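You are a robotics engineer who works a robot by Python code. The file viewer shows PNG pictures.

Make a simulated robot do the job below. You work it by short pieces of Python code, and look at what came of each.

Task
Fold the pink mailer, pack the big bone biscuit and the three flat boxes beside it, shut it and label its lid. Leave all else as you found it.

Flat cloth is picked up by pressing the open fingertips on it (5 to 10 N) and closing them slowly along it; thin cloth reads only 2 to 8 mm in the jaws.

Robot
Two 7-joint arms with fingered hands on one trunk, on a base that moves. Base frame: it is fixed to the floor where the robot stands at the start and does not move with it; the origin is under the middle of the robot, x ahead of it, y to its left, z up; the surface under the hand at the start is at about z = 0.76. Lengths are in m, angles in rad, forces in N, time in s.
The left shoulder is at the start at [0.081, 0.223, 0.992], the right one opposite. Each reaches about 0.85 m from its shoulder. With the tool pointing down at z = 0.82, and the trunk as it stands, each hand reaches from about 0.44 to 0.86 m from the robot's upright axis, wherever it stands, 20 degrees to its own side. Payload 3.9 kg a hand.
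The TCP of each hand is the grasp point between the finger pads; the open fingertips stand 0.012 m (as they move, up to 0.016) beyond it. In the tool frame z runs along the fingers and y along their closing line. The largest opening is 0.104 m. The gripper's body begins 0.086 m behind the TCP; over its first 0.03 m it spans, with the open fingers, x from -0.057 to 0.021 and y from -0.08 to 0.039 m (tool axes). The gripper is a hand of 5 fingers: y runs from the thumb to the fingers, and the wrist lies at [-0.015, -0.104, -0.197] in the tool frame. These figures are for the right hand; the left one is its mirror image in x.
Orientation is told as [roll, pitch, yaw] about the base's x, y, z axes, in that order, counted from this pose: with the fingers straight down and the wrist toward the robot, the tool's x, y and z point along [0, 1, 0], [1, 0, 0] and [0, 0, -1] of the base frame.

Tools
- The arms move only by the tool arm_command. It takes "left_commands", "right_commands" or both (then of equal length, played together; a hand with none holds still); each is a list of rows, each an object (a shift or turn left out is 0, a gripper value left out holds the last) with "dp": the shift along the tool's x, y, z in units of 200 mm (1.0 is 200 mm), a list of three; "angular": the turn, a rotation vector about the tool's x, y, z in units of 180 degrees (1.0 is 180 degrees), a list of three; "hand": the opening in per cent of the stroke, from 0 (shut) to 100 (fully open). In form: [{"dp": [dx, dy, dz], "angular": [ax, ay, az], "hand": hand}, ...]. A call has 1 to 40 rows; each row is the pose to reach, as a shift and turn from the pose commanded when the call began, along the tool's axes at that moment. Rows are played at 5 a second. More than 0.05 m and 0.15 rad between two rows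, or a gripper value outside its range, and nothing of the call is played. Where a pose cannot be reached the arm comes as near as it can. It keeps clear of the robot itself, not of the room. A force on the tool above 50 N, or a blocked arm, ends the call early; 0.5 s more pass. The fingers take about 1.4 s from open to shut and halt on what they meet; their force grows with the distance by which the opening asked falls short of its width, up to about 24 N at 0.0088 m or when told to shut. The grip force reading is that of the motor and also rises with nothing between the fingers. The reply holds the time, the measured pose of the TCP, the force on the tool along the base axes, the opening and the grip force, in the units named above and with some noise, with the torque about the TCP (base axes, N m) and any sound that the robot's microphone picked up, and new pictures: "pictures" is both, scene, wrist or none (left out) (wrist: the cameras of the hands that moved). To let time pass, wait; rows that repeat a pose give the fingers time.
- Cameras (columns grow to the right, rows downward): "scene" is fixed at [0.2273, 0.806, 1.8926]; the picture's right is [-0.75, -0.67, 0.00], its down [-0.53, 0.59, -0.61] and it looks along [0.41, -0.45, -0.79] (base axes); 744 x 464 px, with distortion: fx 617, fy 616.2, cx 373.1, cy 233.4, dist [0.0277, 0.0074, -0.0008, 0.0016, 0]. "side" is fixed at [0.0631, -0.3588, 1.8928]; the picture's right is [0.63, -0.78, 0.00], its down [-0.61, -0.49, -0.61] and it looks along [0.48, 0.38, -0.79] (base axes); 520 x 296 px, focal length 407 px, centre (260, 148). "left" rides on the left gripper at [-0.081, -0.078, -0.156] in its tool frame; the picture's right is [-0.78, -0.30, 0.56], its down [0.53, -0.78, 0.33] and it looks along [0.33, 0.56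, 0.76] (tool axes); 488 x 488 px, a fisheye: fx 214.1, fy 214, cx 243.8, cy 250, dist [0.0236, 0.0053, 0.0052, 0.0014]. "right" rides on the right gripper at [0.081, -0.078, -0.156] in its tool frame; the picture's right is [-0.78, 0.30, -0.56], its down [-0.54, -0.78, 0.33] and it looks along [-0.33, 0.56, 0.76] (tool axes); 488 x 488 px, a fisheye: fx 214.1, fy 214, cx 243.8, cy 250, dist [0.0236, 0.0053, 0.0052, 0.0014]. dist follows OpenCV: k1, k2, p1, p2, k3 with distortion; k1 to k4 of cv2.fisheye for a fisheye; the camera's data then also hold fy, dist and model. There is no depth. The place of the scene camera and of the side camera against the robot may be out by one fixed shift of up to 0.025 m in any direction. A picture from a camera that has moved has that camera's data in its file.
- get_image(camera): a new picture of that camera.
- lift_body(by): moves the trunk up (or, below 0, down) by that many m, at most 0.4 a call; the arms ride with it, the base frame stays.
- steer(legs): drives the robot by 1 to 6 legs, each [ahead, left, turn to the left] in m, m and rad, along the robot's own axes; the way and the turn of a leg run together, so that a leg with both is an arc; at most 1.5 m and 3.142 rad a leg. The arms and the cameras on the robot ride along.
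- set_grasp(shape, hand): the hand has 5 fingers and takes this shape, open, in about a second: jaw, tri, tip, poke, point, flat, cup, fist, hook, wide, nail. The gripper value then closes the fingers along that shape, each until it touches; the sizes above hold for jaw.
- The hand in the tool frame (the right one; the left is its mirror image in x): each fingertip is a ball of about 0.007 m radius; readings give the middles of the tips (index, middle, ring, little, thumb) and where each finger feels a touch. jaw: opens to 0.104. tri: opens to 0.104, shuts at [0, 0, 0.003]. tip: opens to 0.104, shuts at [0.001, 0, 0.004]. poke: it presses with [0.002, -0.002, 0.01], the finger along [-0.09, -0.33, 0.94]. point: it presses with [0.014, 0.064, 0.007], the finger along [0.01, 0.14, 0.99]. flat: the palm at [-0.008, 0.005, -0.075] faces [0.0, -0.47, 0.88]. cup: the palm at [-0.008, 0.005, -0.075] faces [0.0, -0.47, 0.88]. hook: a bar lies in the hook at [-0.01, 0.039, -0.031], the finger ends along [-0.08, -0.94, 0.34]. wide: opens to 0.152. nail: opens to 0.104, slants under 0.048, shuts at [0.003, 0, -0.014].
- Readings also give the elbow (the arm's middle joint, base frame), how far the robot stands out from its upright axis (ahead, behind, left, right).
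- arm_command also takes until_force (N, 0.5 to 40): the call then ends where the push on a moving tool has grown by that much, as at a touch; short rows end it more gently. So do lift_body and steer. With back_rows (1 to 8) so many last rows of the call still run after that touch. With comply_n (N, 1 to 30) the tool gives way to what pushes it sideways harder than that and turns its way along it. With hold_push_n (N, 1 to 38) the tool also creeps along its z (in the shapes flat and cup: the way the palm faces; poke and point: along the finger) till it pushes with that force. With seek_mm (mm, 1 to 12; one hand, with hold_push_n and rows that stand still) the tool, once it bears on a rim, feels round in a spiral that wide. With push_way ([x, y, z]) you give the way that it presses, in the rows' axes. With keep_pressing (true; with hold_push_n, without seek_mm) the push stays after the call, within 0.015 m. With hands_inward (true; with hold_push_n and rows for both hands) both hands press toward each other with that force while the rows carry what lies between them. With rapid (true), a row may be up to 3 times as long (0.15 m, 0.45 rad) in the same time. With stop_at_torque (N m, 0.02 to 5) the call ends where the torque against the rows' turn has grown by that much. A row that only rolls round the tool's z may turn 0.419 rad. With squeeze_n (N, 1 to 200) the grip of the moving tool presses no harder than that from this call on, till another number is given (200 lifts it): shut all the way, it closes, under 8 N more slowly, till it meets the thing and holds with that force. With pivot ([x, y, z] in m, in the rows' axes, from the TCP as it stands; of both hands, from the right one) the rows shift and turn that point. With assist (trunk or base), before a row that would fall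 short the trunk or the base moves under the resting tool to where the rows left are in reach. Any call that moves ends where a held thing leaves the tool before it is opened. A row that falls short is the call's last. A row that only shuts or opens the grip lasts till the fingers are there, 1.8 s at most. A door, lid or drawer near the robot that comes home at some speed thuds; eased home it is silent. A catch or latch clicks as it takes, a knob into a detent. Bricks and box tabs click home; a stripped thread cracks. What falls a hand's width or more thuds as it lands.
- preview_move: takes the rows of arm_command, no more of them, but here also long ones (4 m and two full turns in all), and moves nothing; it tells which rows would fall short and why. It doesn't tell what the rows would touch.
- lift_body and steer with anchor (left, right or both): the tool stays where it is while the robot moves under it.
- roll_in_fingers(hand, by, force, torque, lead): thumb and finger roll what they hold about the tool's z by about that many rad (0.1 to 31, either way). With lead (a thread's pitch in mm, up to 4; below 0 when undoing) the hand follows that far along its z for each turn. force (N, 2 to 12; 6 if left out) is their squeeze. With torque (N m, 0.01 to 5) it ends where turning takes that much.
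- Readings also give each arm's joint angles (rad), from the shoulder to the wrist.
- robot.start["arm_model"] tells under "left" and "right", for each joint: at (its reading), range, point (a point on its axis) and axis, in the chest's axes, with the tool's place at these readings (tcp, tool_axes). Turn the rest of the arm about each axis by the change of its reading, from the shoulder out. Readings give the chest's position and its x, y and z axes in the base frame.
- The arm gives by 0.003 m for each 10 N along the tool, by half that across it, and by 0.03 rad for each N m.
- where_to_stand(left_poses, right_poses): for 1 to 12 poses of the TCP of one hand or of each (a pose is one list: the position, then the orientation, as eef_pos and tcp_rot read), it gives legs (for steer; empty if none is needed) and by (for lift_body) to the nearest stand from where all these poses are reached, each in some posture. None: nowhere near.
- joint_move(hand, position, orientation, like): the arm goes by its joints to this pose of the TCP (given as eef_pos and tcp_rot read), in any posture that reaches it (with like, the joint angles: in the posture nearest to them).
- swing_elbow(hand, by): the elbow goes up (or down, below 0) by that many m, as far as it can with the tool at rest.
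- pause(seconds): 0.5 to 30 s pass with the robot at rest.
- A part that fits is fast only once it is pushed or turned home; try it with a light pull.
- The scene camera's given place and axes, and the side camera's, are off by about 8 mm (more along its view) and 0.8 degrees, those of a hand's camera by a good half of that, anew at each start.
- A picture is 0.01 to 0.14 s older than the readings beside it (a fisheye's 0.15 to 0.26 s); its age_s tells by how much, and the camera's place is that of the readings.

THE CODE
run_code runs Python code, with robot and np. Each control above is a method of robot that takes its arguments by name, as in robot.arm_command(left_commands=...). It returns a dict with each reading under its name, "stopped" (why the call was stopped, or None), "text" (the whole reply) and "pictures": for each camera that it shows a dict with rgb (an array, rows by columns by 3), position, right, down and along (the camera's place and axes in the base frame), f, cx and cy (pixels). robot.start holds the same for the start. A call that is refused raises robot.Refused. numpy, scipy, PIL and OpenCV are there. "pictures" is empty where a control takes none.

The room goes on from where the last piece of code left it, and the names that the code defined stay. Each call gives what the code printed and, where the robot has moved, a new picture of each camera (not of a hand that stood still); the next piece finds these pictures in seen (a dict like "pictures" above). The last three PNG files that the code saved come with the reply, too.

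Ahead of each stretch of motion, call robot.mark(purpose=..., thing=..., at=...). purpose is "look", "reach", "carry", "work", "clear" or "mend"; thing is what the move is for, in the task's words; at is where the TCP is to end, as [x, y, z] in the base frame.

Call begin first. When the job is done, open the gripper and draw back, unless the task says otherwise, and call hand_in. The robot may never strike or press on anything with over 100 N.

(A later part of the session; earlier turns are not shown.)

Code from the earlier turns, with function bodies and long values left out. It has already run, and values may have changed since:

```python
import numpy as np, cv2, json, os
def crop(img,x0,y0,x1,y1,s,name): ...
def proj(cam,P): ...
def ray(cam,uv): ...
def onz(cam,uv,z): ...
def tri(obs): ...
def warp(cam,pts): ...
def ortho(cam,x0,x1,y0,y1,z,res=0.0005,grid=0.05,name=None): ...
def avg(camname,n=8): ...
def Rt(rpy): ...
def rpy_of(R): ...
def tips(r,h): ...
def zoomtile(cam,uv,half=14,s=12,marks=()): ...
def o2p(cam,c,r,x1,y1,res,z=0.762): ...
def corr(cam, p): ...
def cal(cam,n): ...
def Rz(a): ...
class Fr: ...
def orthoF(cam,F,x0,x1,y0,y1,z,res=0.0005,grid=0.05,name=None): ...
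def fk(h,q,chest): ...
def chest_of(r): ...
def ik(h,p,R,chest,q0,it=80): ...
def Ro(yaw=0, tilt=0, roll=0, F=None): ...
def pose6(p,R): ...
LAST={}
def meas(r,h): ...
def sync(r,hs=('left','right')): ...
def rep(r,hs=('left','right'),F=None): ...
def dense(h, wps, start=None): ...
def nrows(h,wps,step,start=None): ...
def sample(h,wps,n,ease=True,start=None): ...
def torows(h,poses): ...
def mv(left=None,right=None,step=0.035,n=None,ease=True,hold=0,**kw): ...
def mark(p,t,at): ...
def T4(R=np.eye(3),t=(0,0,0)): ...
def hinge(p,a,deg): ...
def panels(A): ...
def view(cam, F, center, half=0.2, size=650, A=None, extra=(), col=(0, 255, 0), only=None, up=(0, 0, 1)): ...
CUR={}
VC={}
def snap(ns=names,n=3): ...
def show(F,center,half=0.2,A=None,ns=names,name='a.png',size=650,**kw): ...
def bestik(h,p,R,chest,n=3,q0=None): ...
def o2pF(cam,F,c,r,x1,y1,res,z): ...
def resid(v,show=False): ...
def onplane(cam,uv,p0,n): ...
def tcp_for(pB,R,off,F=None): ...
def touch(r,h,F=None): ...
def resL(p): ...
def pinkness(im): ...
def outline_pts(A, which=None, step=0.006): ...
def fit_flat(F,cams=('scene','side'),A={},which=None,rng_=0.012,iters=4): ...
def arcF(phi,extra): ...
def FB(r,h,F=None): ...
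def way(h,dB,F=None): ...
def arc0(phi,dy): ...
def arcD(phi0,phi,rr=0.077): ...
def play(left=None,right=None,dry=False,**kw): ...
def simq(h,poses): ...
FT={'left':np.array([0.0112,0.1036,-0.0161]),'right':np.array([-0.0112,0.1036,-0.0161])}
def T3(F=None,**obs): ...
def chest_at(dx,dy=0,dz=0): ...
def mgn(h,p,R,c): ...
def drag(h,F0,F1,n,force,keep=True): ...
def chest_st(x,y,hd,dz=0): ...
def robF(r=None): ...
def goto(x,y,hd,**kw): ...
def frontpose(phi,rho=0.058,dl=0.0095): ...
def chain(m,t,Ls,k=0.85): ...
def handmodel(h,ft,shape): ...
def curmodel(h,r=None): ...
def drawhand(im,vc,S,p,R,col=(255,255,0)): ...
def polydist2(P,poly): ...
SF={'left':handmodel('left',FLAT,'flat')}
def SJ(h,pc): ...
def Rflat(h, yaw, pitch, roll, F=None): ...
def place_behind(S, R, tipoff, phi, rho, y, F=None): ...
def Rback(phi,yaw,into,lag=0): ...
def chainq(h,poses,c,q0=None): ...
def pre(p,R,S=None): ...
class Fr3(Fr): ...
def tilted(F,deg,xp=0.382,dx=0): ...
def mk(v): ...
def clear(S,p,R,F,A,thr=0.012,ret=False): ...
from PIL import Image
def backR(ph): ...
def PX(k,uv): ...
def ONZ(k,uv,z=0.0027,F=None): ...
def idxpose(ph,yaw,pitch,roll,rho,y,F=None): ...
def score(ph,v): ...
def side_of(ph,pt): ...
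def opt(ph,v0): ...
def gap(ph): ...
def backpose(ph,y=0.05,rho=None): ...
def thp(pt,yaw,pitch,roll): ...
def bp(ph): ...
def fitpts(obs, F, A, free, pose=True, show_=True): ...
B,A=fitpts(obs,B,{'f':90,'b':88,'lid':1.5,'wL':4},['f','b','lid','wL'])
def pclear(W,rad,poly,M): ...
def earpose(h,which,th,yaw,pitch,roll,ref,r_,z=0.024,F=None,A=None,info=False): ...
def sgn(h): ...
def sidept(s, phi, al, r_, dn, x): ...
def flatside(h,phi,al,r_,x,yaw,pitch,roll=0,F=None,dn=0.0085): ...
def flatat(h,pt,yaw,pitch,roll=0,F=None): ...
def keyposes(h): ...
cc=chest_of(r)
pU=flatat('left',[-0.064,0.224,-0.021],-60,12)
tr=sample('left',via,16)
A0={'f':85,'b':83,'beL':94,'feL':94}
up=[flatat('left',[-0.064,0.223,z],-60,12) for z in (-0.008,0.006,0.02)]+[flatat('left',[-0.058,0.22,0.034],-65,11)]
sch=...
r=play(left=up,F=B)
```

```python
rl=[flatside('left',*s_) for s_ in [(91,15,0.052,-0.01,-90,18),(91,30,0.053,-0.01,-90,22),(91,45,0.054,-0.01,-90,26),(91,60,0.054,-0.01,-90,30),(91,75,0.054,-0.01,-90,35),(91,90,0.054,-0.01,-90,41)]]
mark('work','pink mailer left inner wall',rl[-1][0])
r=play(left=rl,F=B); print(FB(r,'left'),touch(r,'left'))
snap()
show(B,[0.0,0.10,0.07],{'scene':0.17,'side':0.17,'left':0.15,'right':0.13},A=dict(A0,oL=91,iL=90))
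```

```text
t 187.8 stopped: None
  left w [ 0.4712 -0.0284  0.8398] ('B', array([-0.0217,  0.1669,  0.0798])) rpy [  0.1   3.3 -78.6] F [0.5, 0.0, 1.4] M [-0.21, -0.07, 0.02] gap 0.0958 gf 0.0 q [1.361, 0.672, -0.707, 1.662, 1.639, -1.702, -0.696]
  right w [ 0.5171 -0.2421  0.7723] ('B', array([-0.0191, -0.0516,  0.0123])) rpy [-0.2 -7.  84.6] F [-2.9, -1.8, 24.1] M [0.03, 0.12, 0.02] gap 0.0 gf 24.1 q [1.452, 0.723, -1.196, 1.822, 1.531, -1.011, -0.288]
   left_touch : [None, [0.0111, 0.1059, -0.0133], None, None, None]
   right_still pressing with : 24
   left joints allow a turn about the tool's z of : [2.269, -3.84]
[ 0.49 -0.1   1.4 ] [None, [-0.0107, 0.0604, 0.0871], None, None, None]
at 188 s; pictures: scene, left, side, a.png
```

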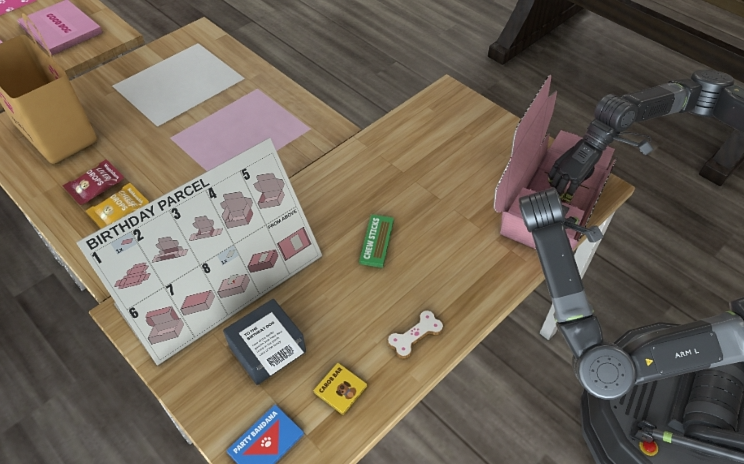

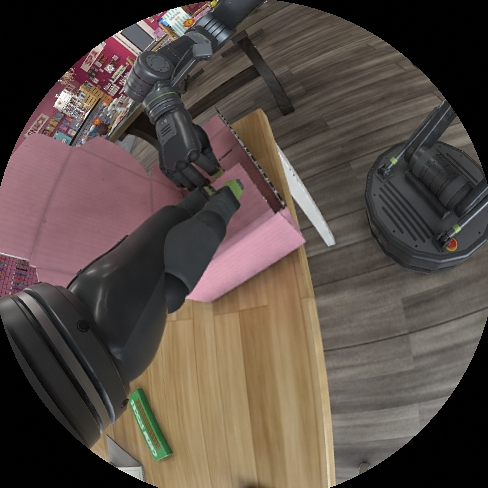

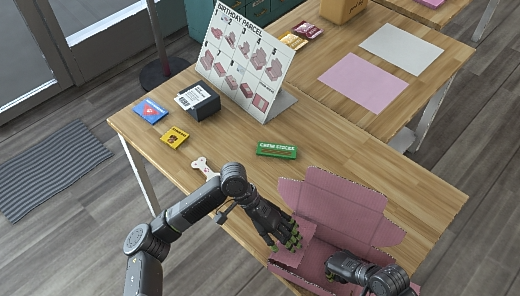

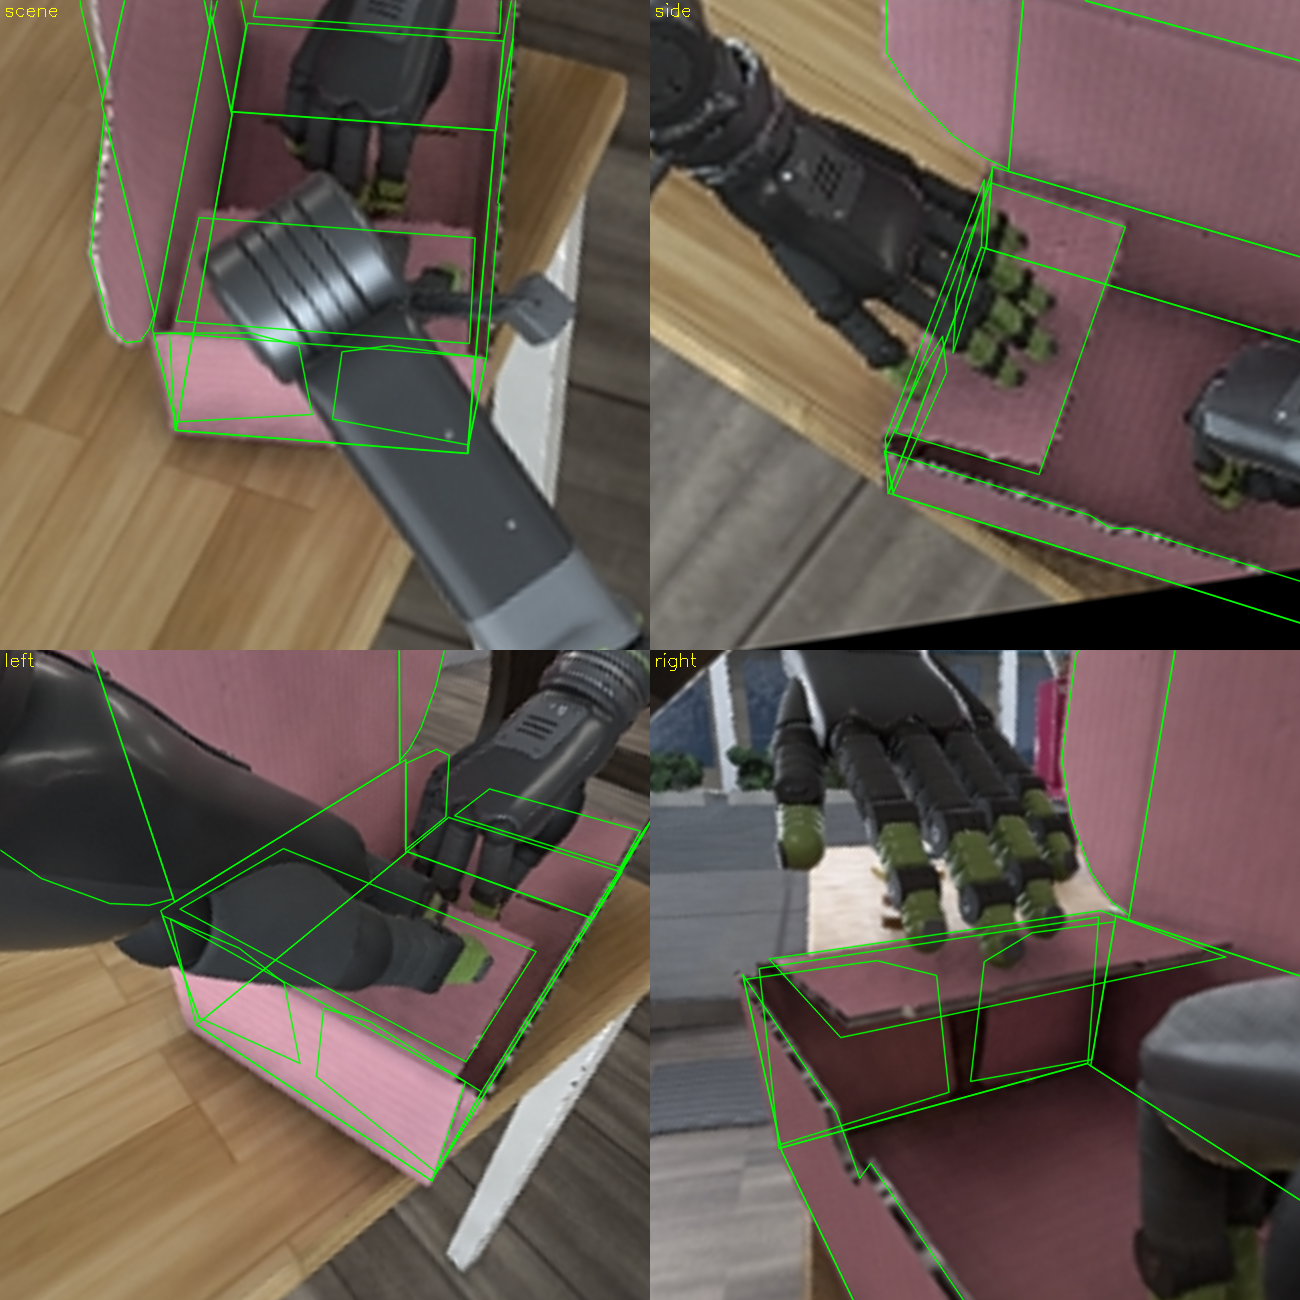

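```python
bk=[flatat('left',[-0.01,y,z],-90,pt) for y,z,pt in [(0.072,0.112,34),(0.092,0.126,27),(0.117,0.131,20),(0.143,0.130,13),(0.168,0.128,7),(0.188,0.126,3)]]
p,R=bk[-1]; Aq=dict(A0,oL=50,iL=45)
print(clear(SF['left'],p,R,B,Aq,0.03),'|',clear(SJ('left',100),p,R,B,Aq,0.03),B.l(p),mgn('left',p,R,cc))
mark('reach','pink mailer left inner wall (new grip)',p)
r=play(left=bk,F=B,quiet=True); print(r['stopped'],FB(r,'left'),touch(r,'left'))
r=robot.set_grasp(shape='jaw',hand='left'); LAST['r']=r; rep(r,F=B); print(r['left_fingertips'])
snap()
show(B,[0.0,0.14,0.07],{'scene':0.17,'side':0.17,'left':0.15,'right':0.13},A=Aq)
```

```text
iL:mid+9 | iL:mid+30 table:thumb+5 [-0.0212  0.2638  0.0496] 0.41/0.84
None [-0.53  0.41  0.5 ] None
t 190.7 stopped: None
  left w [0.4516 0.068  0.81  ] ('B', array([-0.0217,  0.2653,  0.05  ])) rpy [ -0.2 -34.4 -78.4] F [0.2, 0.3, 0.1] M [0.03, -0.01, 0.02] gap 0.1 gf 0.1 q [0.948, 0.815, -0.302, 1.353, 2.119, -1.637, -1.244]
  right w [ 0.5171 -0.242   0.7723] ('B', array([-0.0191, -0.0515,  0.0123])) rpy [-0.2 -6.9 84.6] F [-2.1, -2.2, 22.7] M [0.07, 0.13, 0.0] gap 0.0 gf 23.3 q [1.452, 0.723, -1.197, 1.822, 1.531, -1.011, -0.288]
   right_still pressing with : 24
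[[-0.0063, 0.0617, 0.0016], [0.0112, 0.0614, 0.0038], [0.028, 0.0625, 0.0003], [0.0439, 0.0585, -0.0206], [-0.011, -0.0525, 0.0037]]
at 191 s; pictures: scene, left, side, a.png
```

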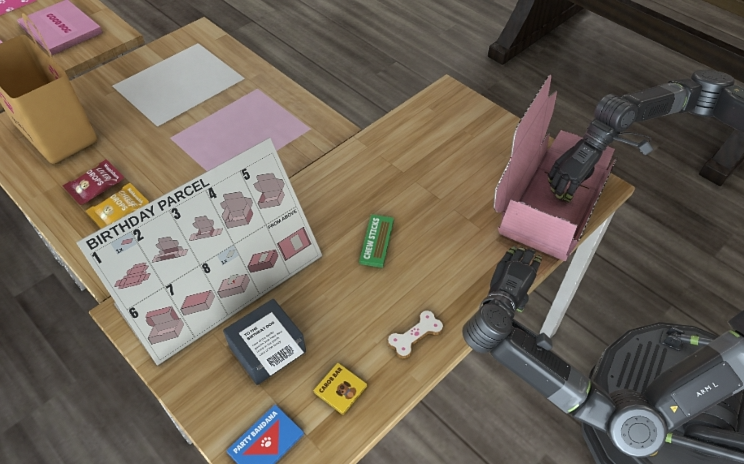

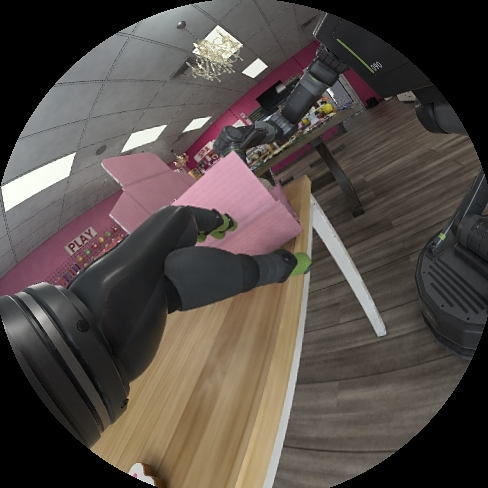

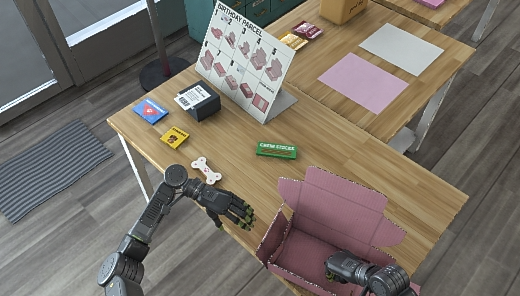

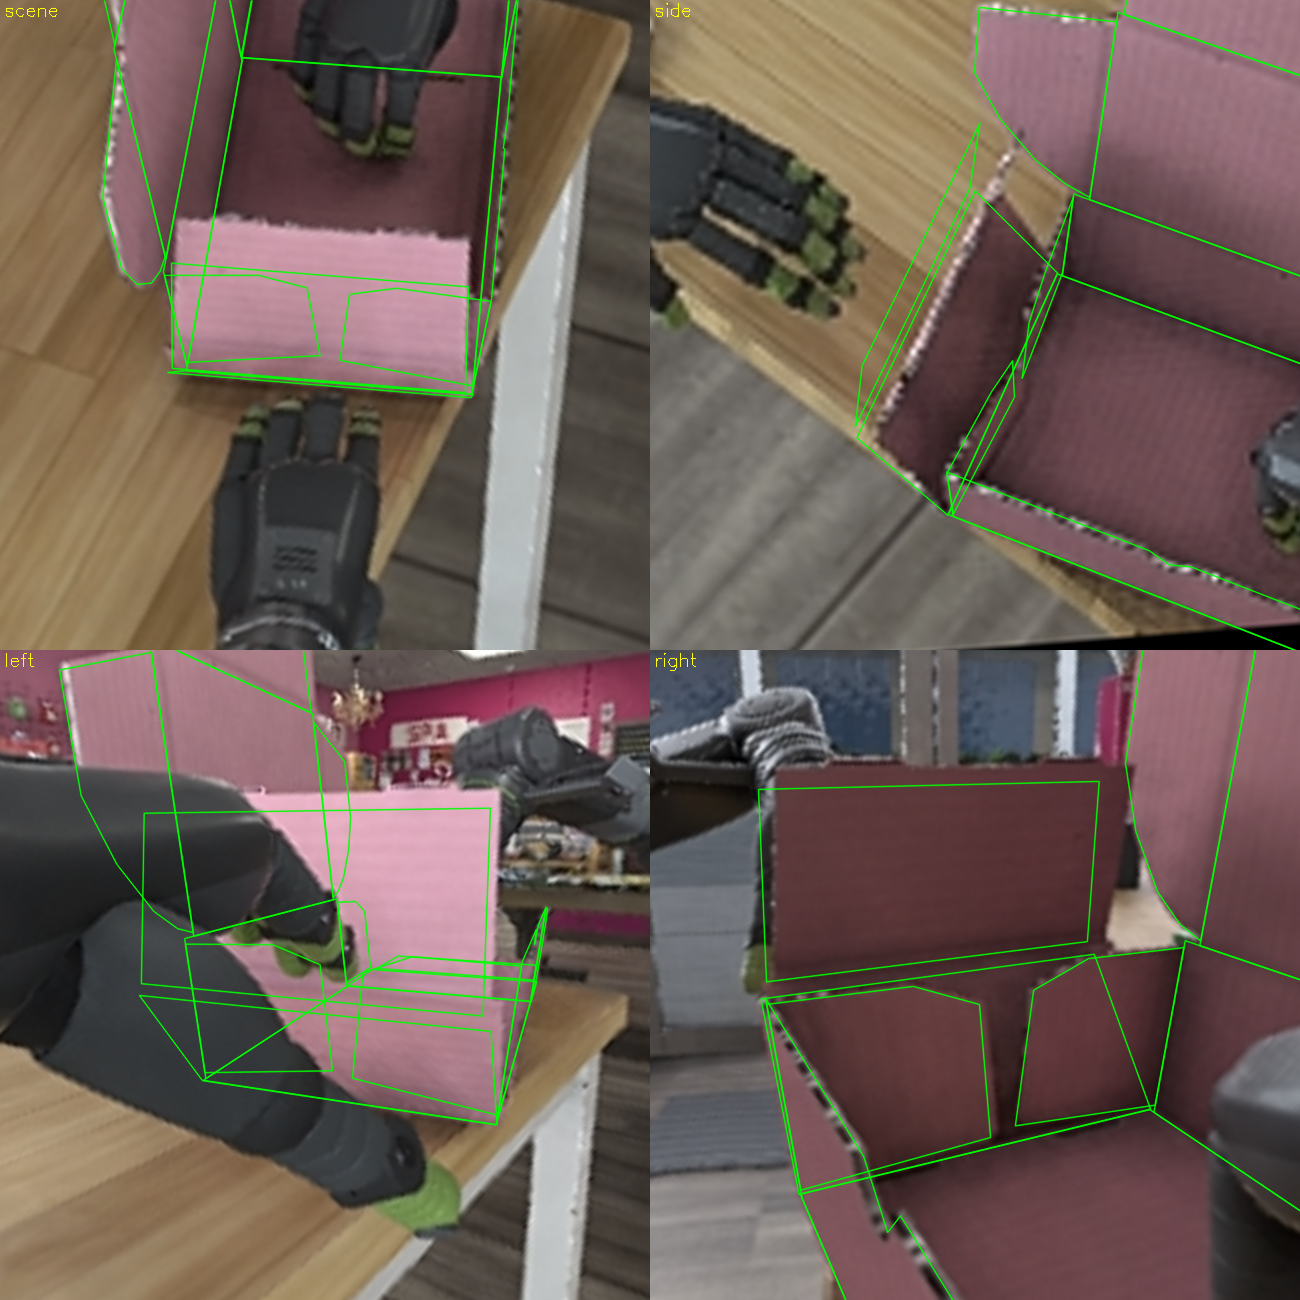

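```python
def pc_of(span): return float(np.interp((span-0.001)/2,[0.007,0.020,0.033,0.059],[0,25,50,100]))
def jaw2(h,Pf,Pt,x=-0.008,F=None):
    s=sgn(h); F=F or B; d=Pf-Pt; span=np.hypot(d[1],d[2]); tl=np.degrees(np.arctan2(d[2],-s*d[1])); R=Ro(-90*s,tl,0,F)
    m=(Pf+Pt)/2; m[0]=x; return (tcp_for(m,R,np.array([0,-0.0005,0.0035]),F),R,pc_of(span))
def rollrows(h,first,verbose=True,A=None):
    s=sgn(h); n='L' if s>0 else 'R'; out=[]
    for phi,al,r_,tl in first:
        Pf=sidept(s,phi,al,r_,0.008,0); out.append((phi,al,jaw2(h,Pf,Pf+0.084*np.array([0,s*np.cos(np.radians(tl)),-np.sin(np.radians(tl))]))))
    for al,r_,rt in [(82,0.055,0.058),(95,0.055,0.057),(108,0.055,0.052),(121,0.055,0.046),(134,0.055,0.040),(147,0.055,0.034),(159,0.055,0.030),(170,0.055,0.027),(180,0.055,0.026)]:
        out.append((90,al,jaw2(h,sidept(s,90,al,r_,0.0072,0),sidept(s,90,al,rt-0.078,0.0078,0))))
    if verbose:
        for phi,al,w in out: print(phi,al,B.l(w[0]).round(3),'tilt',round(np.degrees(np.arccos(-w[1][2,2]))),'pc',round(w[2]),clear(SJ(h,w[2]),w[0],w[1],B,dict(A or A0,**{'o'+n:phi,'i'+n:al}),0.008),mgn(h,w[0],w[1],cc))
    return [w for _,_,w in out]
rl=rollrows('left',[(52,42,0.052,36),(62,47,0.053,35),(73,52,0.054,34),(83,58,0.055,32),(90,68,0.055,30)])
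ap=sample('left',[rl[0]],2,False)
play(left=ap+rl[1:],dry=True);
```

```text
52 42 [-0.008  0.214  0.1  ] tilt 36 pc 66 iL:mid+0 0.46/0.84
62 47 [-0.008  0.188  0.109] tilt 35 pc 66 iL:mid+0 0.51/0.84
73 52 [-0.008  0.158  0.112] tilt 34 pc 66 iL:mid+0 0.56/0.84
83 58 [-0.008  0.13   0.108] tilt 32 pc 66 iL:mid+0 0.61/0.84
90 68 [-0.008  0.11   0.096] tilt 30 pc 66 iL:mid+0 0.65/0.84
90 82 [-0.008  0.1    0.083] tilt 32 pc 61 feL:thumb+8 oL:thumb-0 iL:mid-1 0.67/0.83
90 95 [-0.008  0.098  0.077] tilt 23 pc 58 feL:thumb+8 oL:thumb-0 iL:mid-1 0.68/0.86
90 108 [-0.008  0.098  0.067] tilt 17 pc 55 feL:thumb+8 oL:thumb-0 iL:mid-1 0.68/0.88
90 121 [-0.008  0.099  0.058] tilt 12 pc 51 feL:thumb+8 oL:thumb-0 iL:mid-1 0.67/0.89
90 134 [-0.008  0.102  0.049] tilt 8 pc 45 feL:thumb+8 oL:thumb-0 iL:mid-1 0.67/0.90
90 147 [-0.008  0.106  0.041] tilt 5 pc 36 feL:thumb+8 oL:thumb-0 iL:mid-1 0.66/0.90
90 159 [-0.008  0.11   0.035] tilt 1 pc 27 feL:thumb+8 oL:thumb-0 iL:mid-0 0.65/0.91
90 170 [-0.008  0.115  0.031] tilt 2 pc 18 feL:thumb+8 beL:mid+8 oL:thumb-1 iL:mid-0 0.64/0.92
90 180 [-0.008  0.119  0.029] tilt 7 pc 9 feL:idx-1 beL:mid-1 oL:thumb-1 iL:mid-0 0.62/0.94
PREVIEW 15 rows: every row is in reach
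left fingertips at the last pose, as now bent (base frame): [[0.5, -0.133, 0.779], [0.516, -0.128, 0.777], [0.533, -0.126, 0.781], [0.549, -0.122, 0.801], [0.473, -0.022, 0.792]]
at 191 s; pictures: scene, side
```

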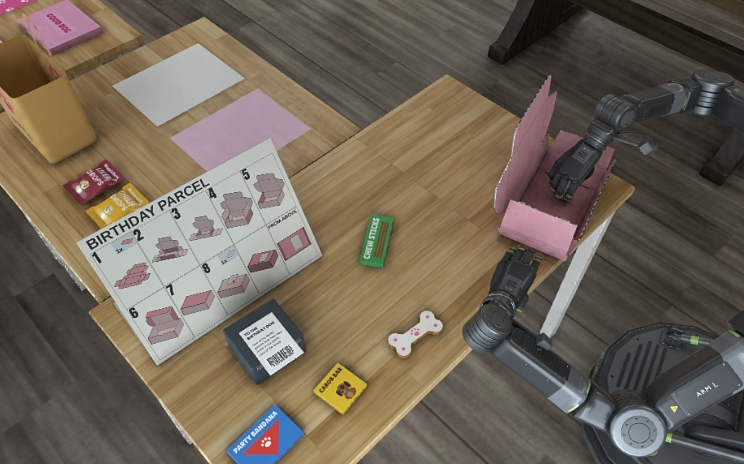

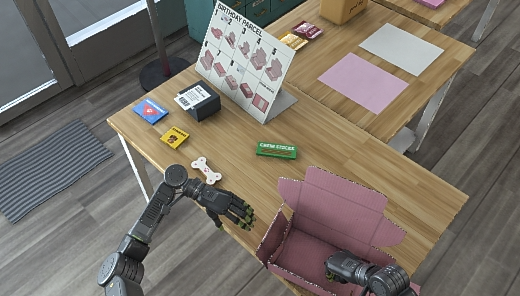

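```python
def fixend(rl,h):
    s=sgn(h); out=rl[:-3]
    for (y,z,pc) in ((0.110,0.035,27),(0.115,0.032,17),(0.119,0.030,7)): out.append((B.w([-0.008,s*y,z]),Ro(-90*s,1.5 if pc>20 else 0,0,B),pc))
    return out
rl=fixend(rl,'left')
mark('work','pink mailer left inner wall',rl[-1][0])
r=play(left=ap+rl[1:10],F=B); print(FB(r,'left'),touch(r,'left'),B.l(tips(r,'left')).round(3))
snap()
show(B,[0.0,0.10,0.05],{'scene':0.15,'side':0.15,'left':0.15,'right':0.11},A=dict(A0,oL=90,iL=134))
```

```text
Traceback (most recent call last):
  File "code111", line 7, in <module>
    r=play(left=ap+rl[1:10],F=B); print(FB(r,'left'),touch(r,'left'),B.l(tips(r,'left')).round(3))
  File "code40", line 4, in play
    r=_play0(left,right,dry=dry,**kw)
  File "code11", line 56, in play
    r=robot.arm_command(**a,**kw); LAST['r']=r
Refused: row 8 steps farther than a row can; nothing moved
at 191 s; pictures: scene, side
```

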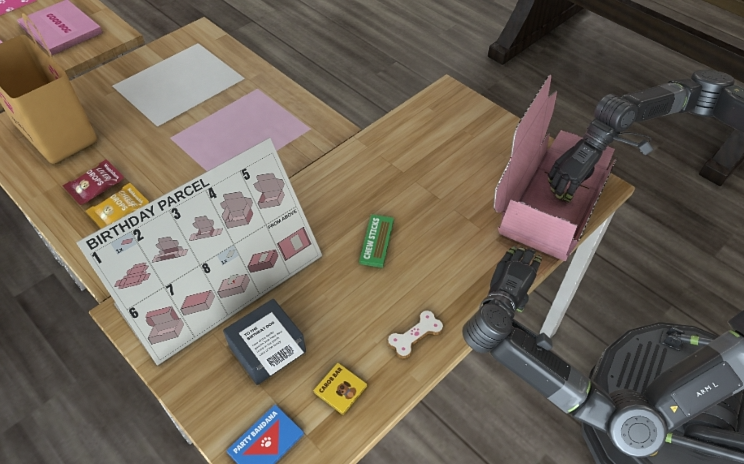

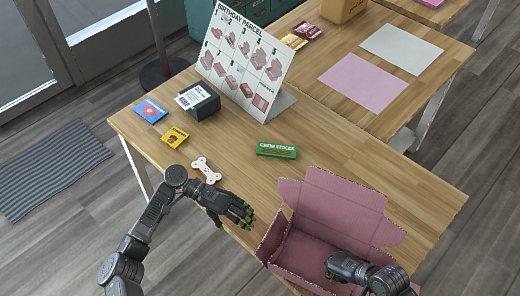

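```python
rl[5]=jaw2('left',sidept(1,90,82,0.055,0.0072,0),sidept(1,90,82,0.062-0.078,0.009,0))
r=play(left=ap+rl[1:10],F=B); print(FB(r,'left'),touch(r,'left'),B.l(tips(r,'left')).round(3))
snap()
show(B,[0.0,0.10,0.05],{'scene':0.15,'side':0.15,'left':0.15,'right':0.11},A=dict(A0,oL=90,iL=134))
```

```text
t 193.6 stopped: None
  left w [ 0.4968 -0.088   0.808 ] ('B', array([-0.0084,  0.1034,  0.048 ])) rpy [ -0.2  -7.7 -78.4] F [-0.4, 0.4, -0.4] M [-0.05, 0.0, -0.03] gap 0.0492 gf 6.9 q [1.272, 0.595, -0.731, 1.614, 1.655, -1.491, -0.745]
  right w [ 0.5172 -0.2421  0.7723] ('B', array([-0.019 , -0.0516,  0.0123])) rpy [-0.2 -7.  84.6] F [-3.0, -0.6, 23.9] M [0.03, 0.12, 0.02] gap 0.0 gf 24.2 q [1.45, 0.721, -1.197, 1.82, 1.531, -1.009, -0.29]
   left_touch : [[-0.0058, 0.0287, 0.0081], [0.011, 0.0291, 0.0079], None, None, [0.0, -0.0245, 0.0042]]
   right_still pressing with : 24
   left joints allow a turn about the tool's z of : [2.269, -3.491]
[-0.31  0.47 -0.4 ] [[-0.0142, 0.0739, 0.0439], [0.0027, 0.0736, 0.0441], None, None, [-0.0085, 0.1272, 0.0405]] [[-0.015  0.069  0.049]
 [ 0.002  0.07   0.048]
 [ 0.019  0.074  0.052]
 [ 0.033  0.075  0.065]
 [-0.009  0.133  0.041]]
at 194 s; pictures: scene, left, side, a.png
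```

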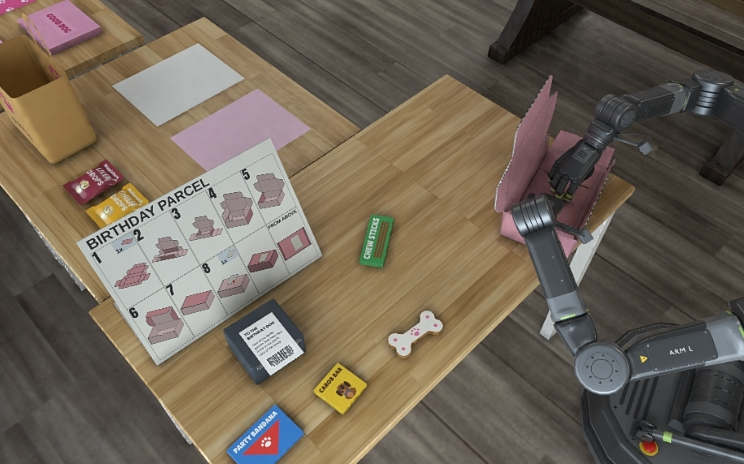

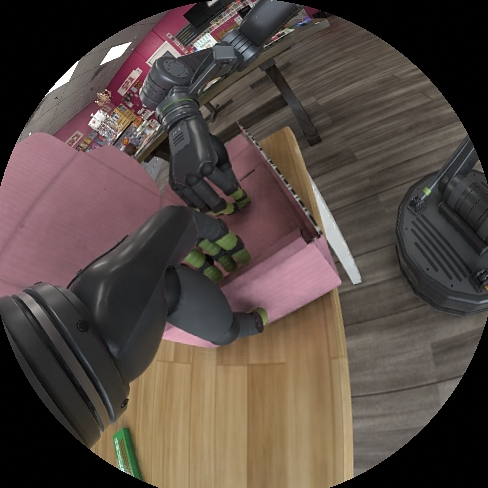

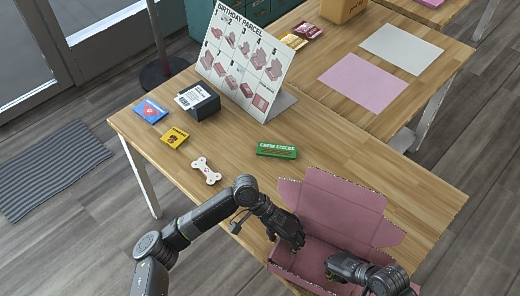

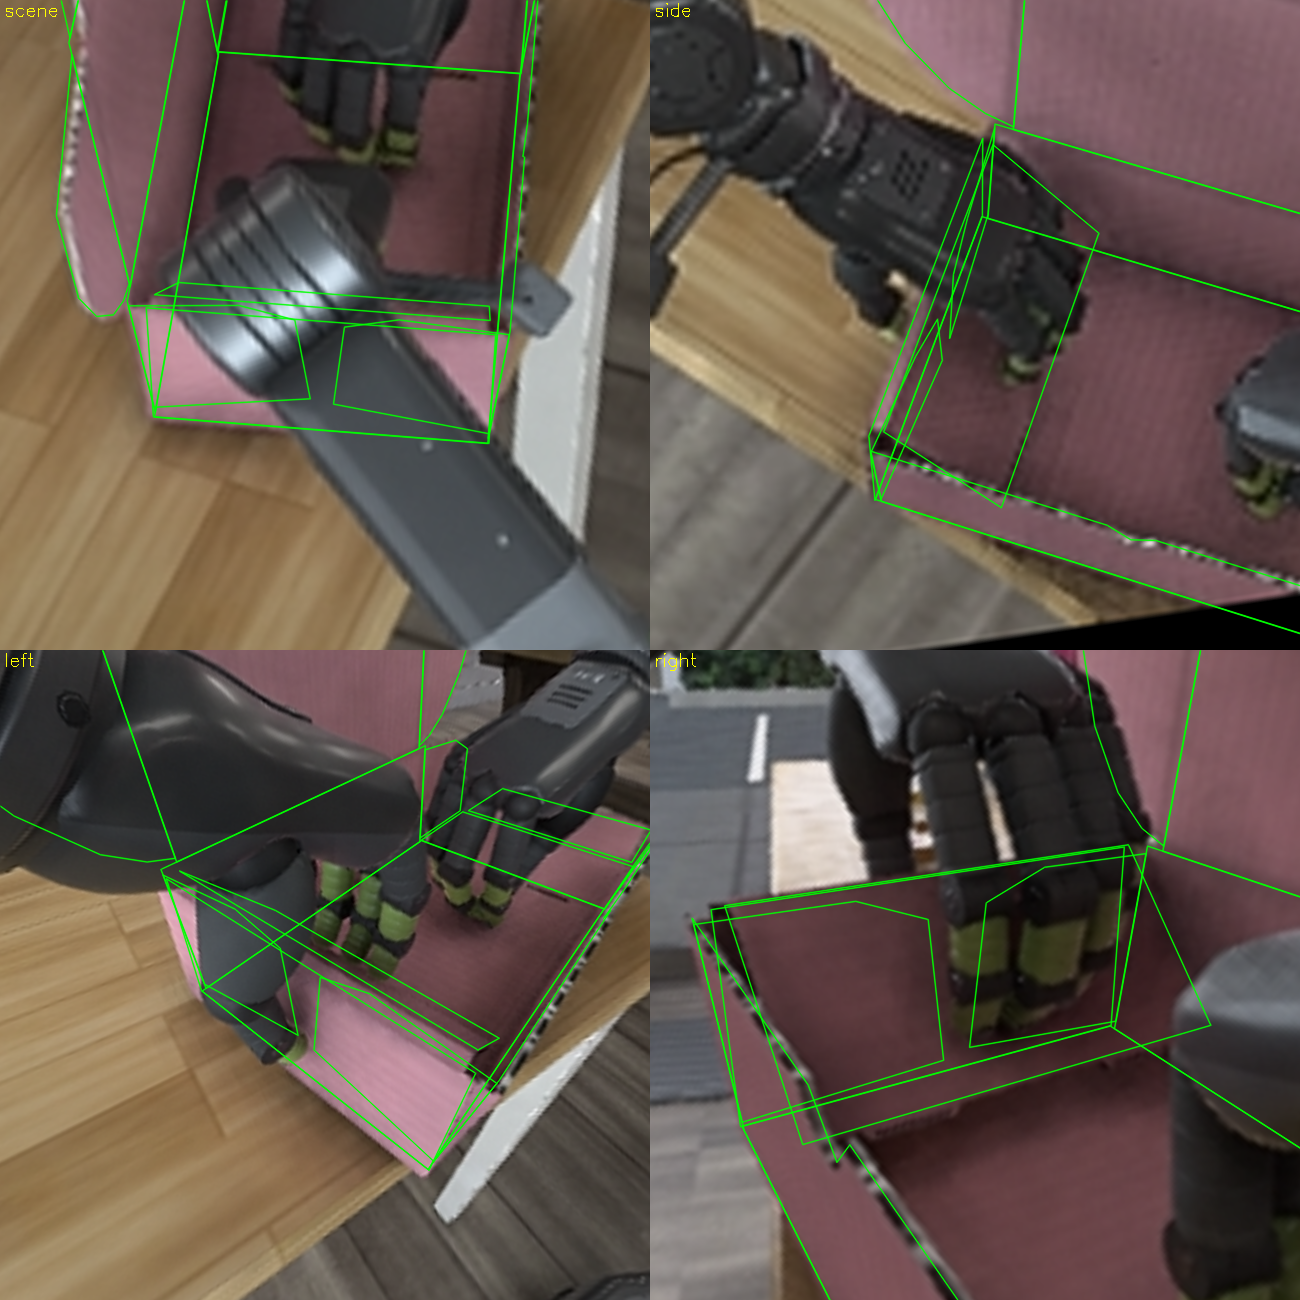

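```python
fin=[(B.w([-0.008,0.1075,0.041]),Ro(-90,5,0,B),36),(B.w([-0.008,0.1115,0.035]),Ro(-90,2,0,B),27),(B.w([-0.008,0.116,0.031]),Ro(-90,0,0,B),17),(B.w([-0.008,0.1195,0.029]),Ro(-90,0,0,B),8),(B.w([-0.008,0.1205,0.029]),Ro(-90,0,0,B),0)]
r=play(left=fin+[fin[-1]]*2,F=B); print(FB(r,'left'),touch(r,'left'),B.l(tips(r,'left')).round(3))
print(r['text'][:300])
snap()
show(B,[0.0,0.10,0.04],{'scene':0.15,'side':0.15,'left':0.15,'right':0.11},A=dict(A0,oL=90,iL=180,f=89,b=88),only=['base','f','b','lid'])
```

```text
t 196.1 stopped: None
  left w [ 0.4941 -0.0691  0.7934] ('B', array([-0.0073,  0.1225,  0.0334])) rpy [  0.2   0.1 -78.4] F [-3.0, 7.9, 7.7] M [-0.02, -0.05, -0.04] gap 0.0166 gf 24.5 q [1.306, 0.602, -0.789, 1.611, 1.585, -1.55, -0.733]
  right w [ 0.5172 -0.2421  0.7723] ('B', array([-0.019 , -0.0516,  0.0123])) rpy [-0.3 -6.9 84.6] F [-0.5, -2.0, 22.7] M [0.05, 0.13, -0.02] gap 0.0 gf 24.1 q [1.45, 0.723, -1.197, 1.819, 1.531, -1.011, -0.291]
   left_mean force : [-2.47, 5.31, 7.63]
   left_touch : [[-0.0056, 0.0069, 0.0016], [0.0107, 0.0072, 0.0017], None, None, [-0.0015, -0.0034, -0.0004]]
   right_mean force : [-0.81, -2.03, 23.35]
   right_still pressing with : 24
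   left joints allow a turn about the tool's z of : [2.269, -3.491]
[-1.37  5.69  7.63] [[-0.0129, 0.1156, 0.0318], [0.0034, 0.1153, 0.0317], None, None, [-0.0088, 0.1259, 0.0338]] [[-0.013  0.111  0.031]
 [ 0.003  0.11   0.031]
 [ 0.021  0.105  0.034]
 [ 0.036  0.108  0.046]
 [-0.009  0.13   0.034]]
time: 196.1
left_eef_pos: [0.4941, -0.0691, 0.7934]
left_tcp_rot: [0.004, 0.001, -1.368]
left_contact_force: [-3.0, 7.9, 7.7]
left_mean force: [-2.47, 5.31, 7.63]
left_moment: [-0.02, -0.05, -0.04]
left_finger_gap: 0.0166
left_finger_force: 24.5
left_shape: jaw
left_fingertips: [[-0.0061, 0.0115, 0.
at 196 s; pictures: scene, left, side, a.png
```

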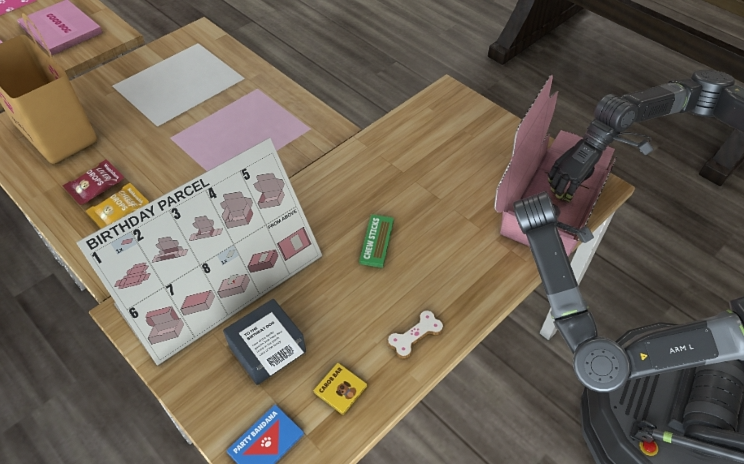

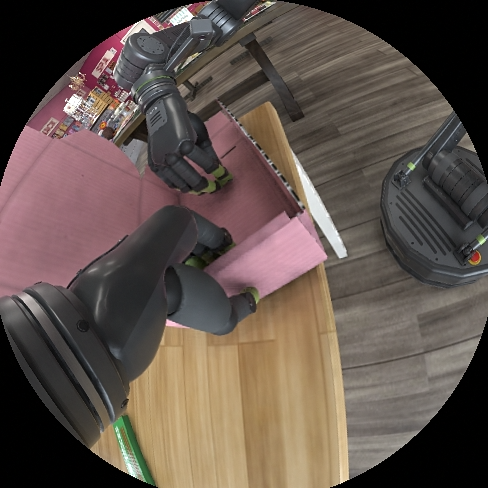

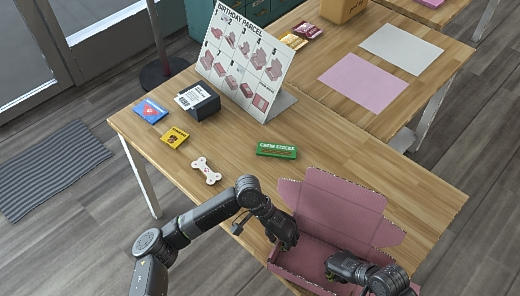

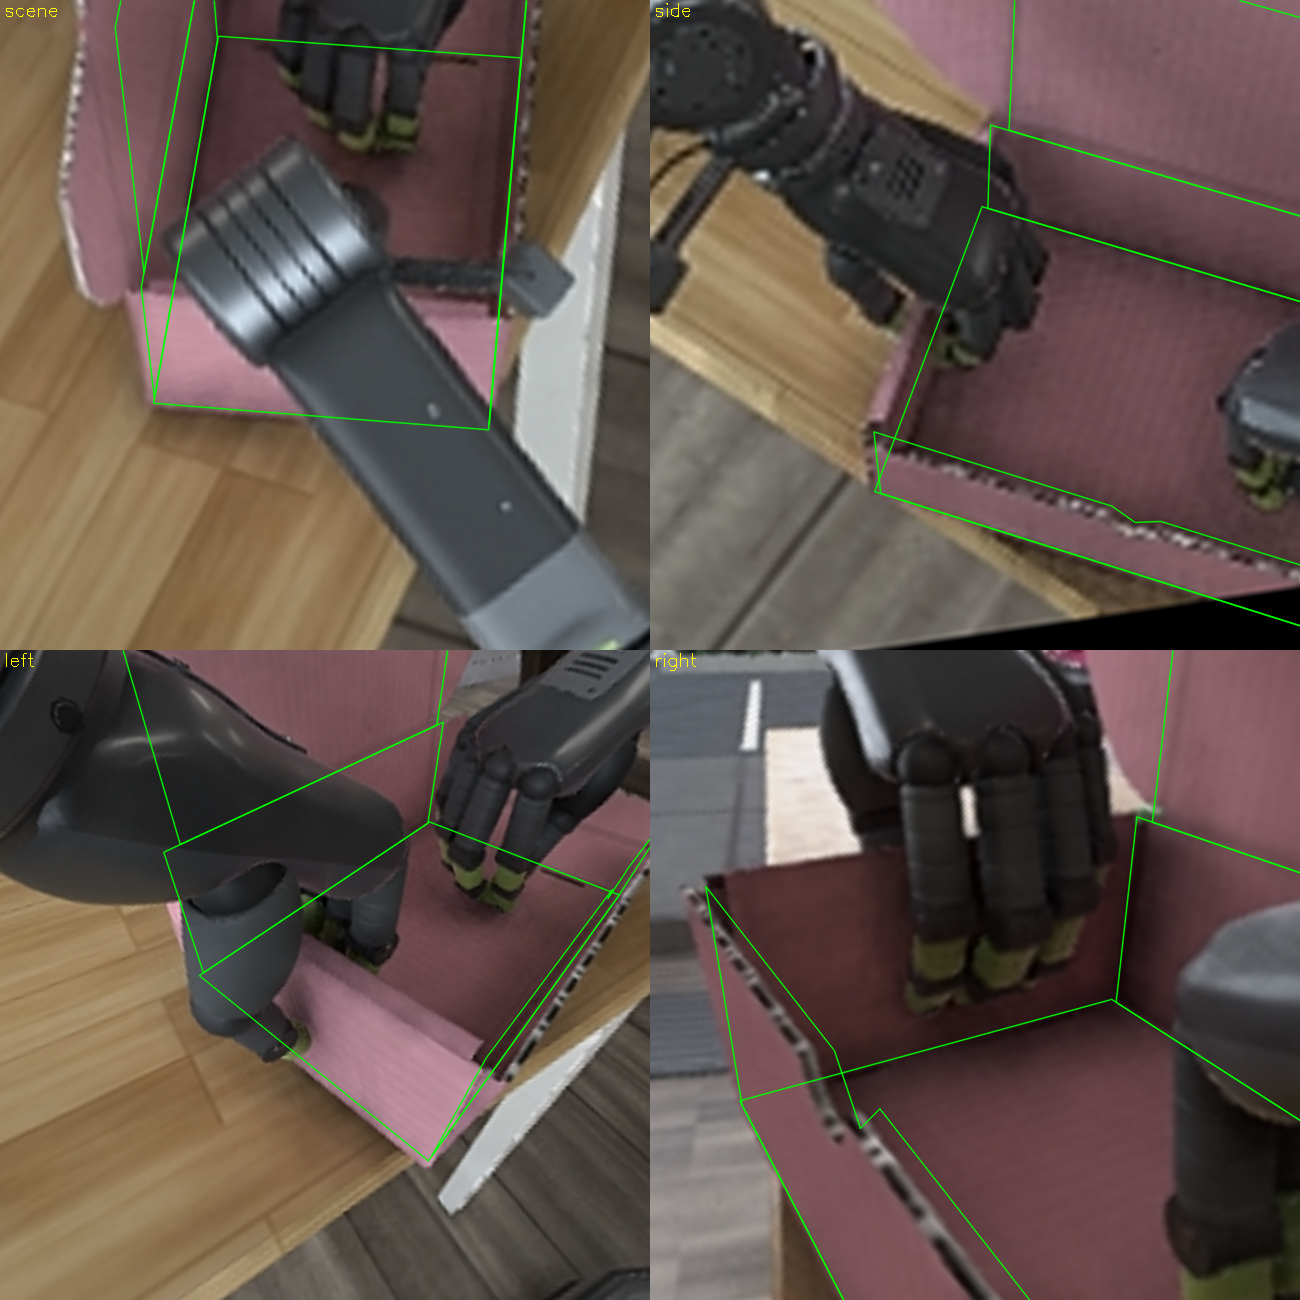

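```python
print(r['text']); print(list(r.keys()))
snap(('right','side','left'),6)
im1,_=view(CUR['right'],B,[0.0,0.116,0.02],0.09,900)
im2,_=view(CUR['side'],B,[0.0,0.116,0.03],0.10,900)
im=np.hstack([im1,im2]).astype(float); im=np.clip((im/255)**0.7*1.2,0,1)*255
Image.fromarray(im.astype(np.uint8)).save('a.png')
```

```text
time: 196.1
left_eef_pos: [0.4941, -0.0691, 0.7934]
left_tcp_rot: [0.004, 0.001, -1.368]
left_contact_force: [-3.0, 7.9, 7.7]
left_mean force: [-2.47, 5.31, 7.63]
left_moment: [-0.02, -0.05, -0.04]
left_finger_gap: 0.0166
left_finger_force: 24.5
left_shape: jaw
left_fingertips: [[-0.0061, 0.0115, 0.0019], [0.0105, 0.013, 0.0021], [0.0279, 0.0176, -0.0009], [0.0433, 0.0147, -0.0127], [-0.0013, -0.0071, -0.0001]]
left_touch: [[-0.0056, 0.0069, 0.0016], [0.0107, 0.0072, 0.0017], -, -, [-0.0015, -0.0034, -0.0004]]
left_joint angles: [1.306, 0.602, -0.789, 1.611, 1.585, -1.55, -0.733]
left_elbow: [0.2409, 0.1574, 0.8708]
right_eef_pos: [0.5172, -0.2421, 0.7723]
right_tcp_rot: [-0.005, -0.121, 1.476]
right_contact_force: [-0.5, -2.0, 22.7]
right_mean force: [-0.81, -2.03, 23.35]
right_still pressing with: 24
right_moment: [0.05, 0.13, -0.02]
right_finger_gap: 0.0
right_finger_force: 24.1
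right_shape: jaw
right_fingertips: [[0.0056, -0.0016, 0.0033], [-0.0112, 0.0049, 0.003], [-0.0276, 0.0033, -0.0008], [-0.0437, 0.0047, -0.0129], [-0.0031, 0.002, -0.0003]]
right_joint angles: [1.45, 0.723, -1.197, 1.819, 1.531, -1.011, -0.291]
right_elbow: [0.4033, -0.6426, 0.9068]
left joints allow a turn about the tool's z of: [2.269, -3.491]
trunk travel left (down, up): [-0.125, 0.266]
robot x, y, heading: [-0.0043, -0.2941, 0.2]
stands out: [0.598, 0.44, 0.478, 0.499]
chest position: [0.0386, -0.2846, 1.0027]
chest axes: [[0.9491, 0.1959, -0.2468], [-0.2024, 0.9793, -0.001], [0.2415, 0.0508, 0.9691]]
['stopped', 'text', 'time', 'left_eef_pos', 'left_tcp_rot', 'left_contact_force', 'left_mean force', 'left_moment', 'left_finger_gap', 'left_finger_force', 'left_shape', 'left_fingertips', 'left_touch', 'left_joint angles', 'left_elbow', 'right_eef_pos', 'right_tcp_rot', 'right_contact_force', 'right_mean force', 'right_still pressing with', 'right_moment', 'right_finger_gap', 'right_finger_force', 'right_shape', 'right_fingertips', 'right_joint angles', 'right_elbow', "left joints allow a turn about the tool's z of", 'trunk travel left (down, up)', 'robot x, y, heading', 'stands out', 'chest position', 'chest axes', 'pictures']
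at 196 s; pictures: a.png
```

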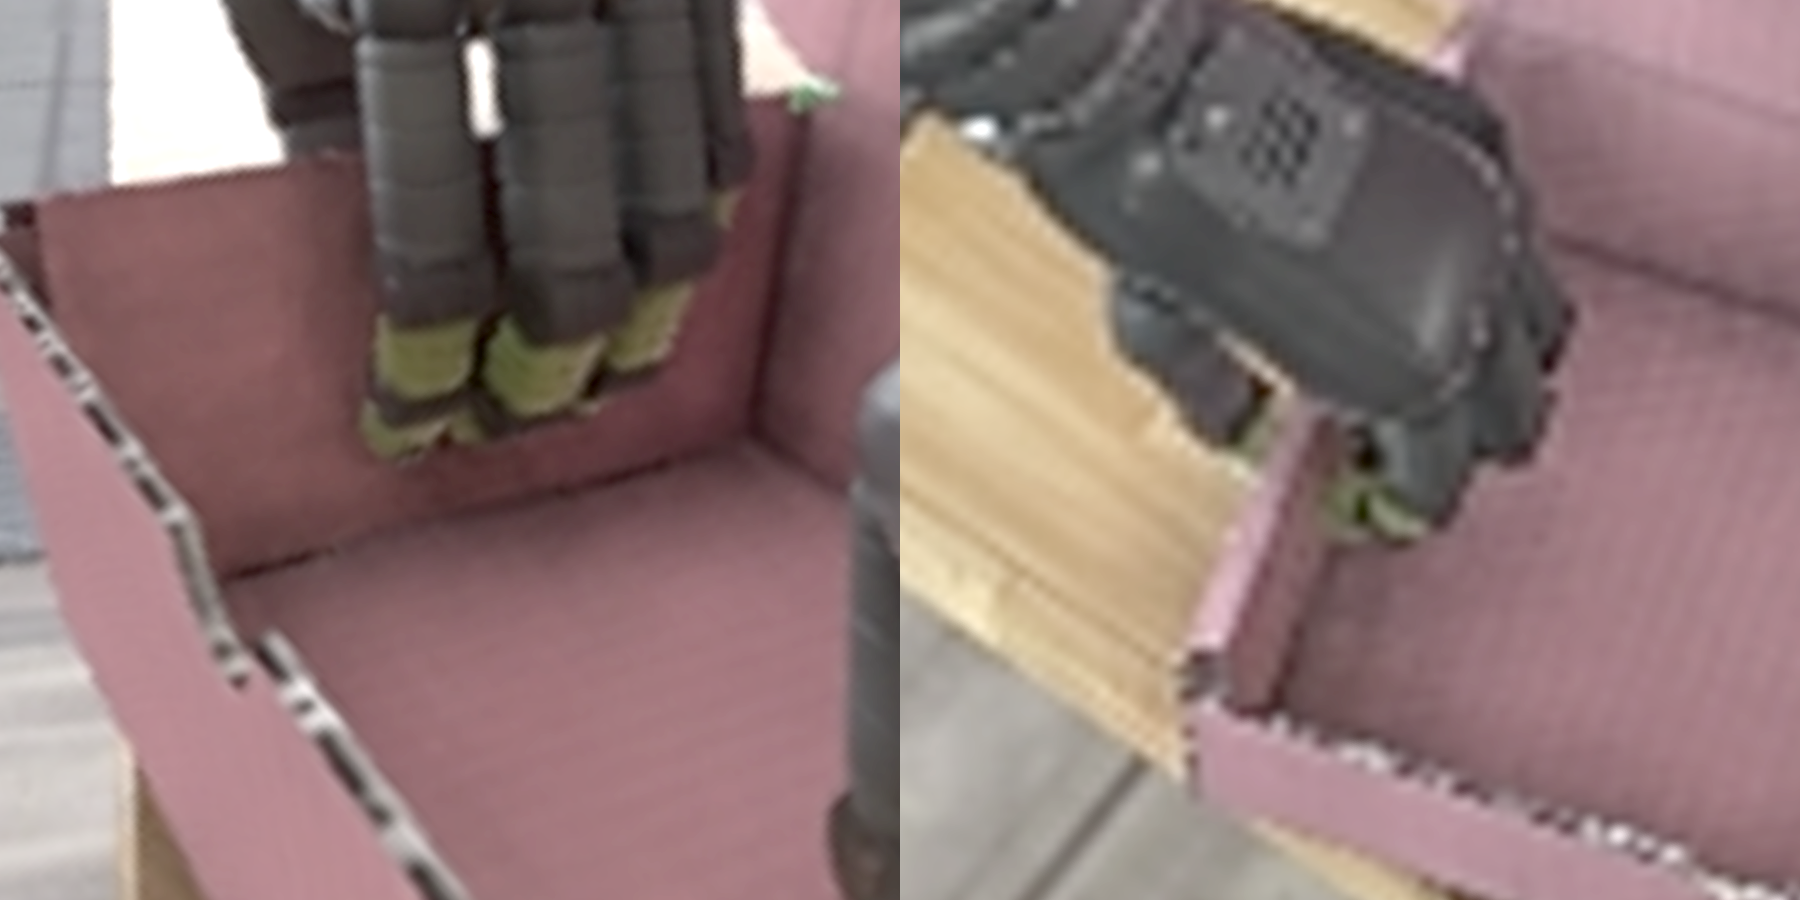

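```python
def zoom(k,center,half,extra=(),size=650,g=0.7,A=None,only=None,F=None):
    F=F or B
    im,VC[k]=view(CUR[k],F,center,half,size); im=(np.clip((im/255.)**g*1.15,0,1)*255).astype(np.uint8); im=np.ascontiguousarray(im)
    for p in extra:
        q=proj(VC[k],F.w(p)); cv2.drawMarker(im,(int(round(q[0])),int(round(q[1]))),(0,255,0),cv2.MARKER_CROSS,9,1)
    if A is not None:
        for n,p in panels(A).items():
            if only and n not in only: continue
            cv2.polylines(im,[np.round(proj(VC[k],F.w(p))*16).astype(np.int32)],True,(0,255,0),1,cv2.LINE_AA,4)
    return im
ex=[(x,0.116,0.0028) for x in (-0.058,-0.0265,0.0265,0.058)]+[(x,y,0.081) for x in (-0.076,0.076) for y in (0.115,0.1245)]
a=np.hstack([zoom('right',[0.0,0.116,0.01],0.07,ex),zoom('right',[-0.06,0.116,0.07],0.04,ex)])
b=np.hstack([zoom('left',[-0.07,0.12,0.06],0.04,ex),zoom('side',[-0.05,0.116,0.05],0.05,ex)])
Image.fromarray(np.vstack([a,b])).save('a.png')
```

```text
at 196 s; pictures: a.png
```

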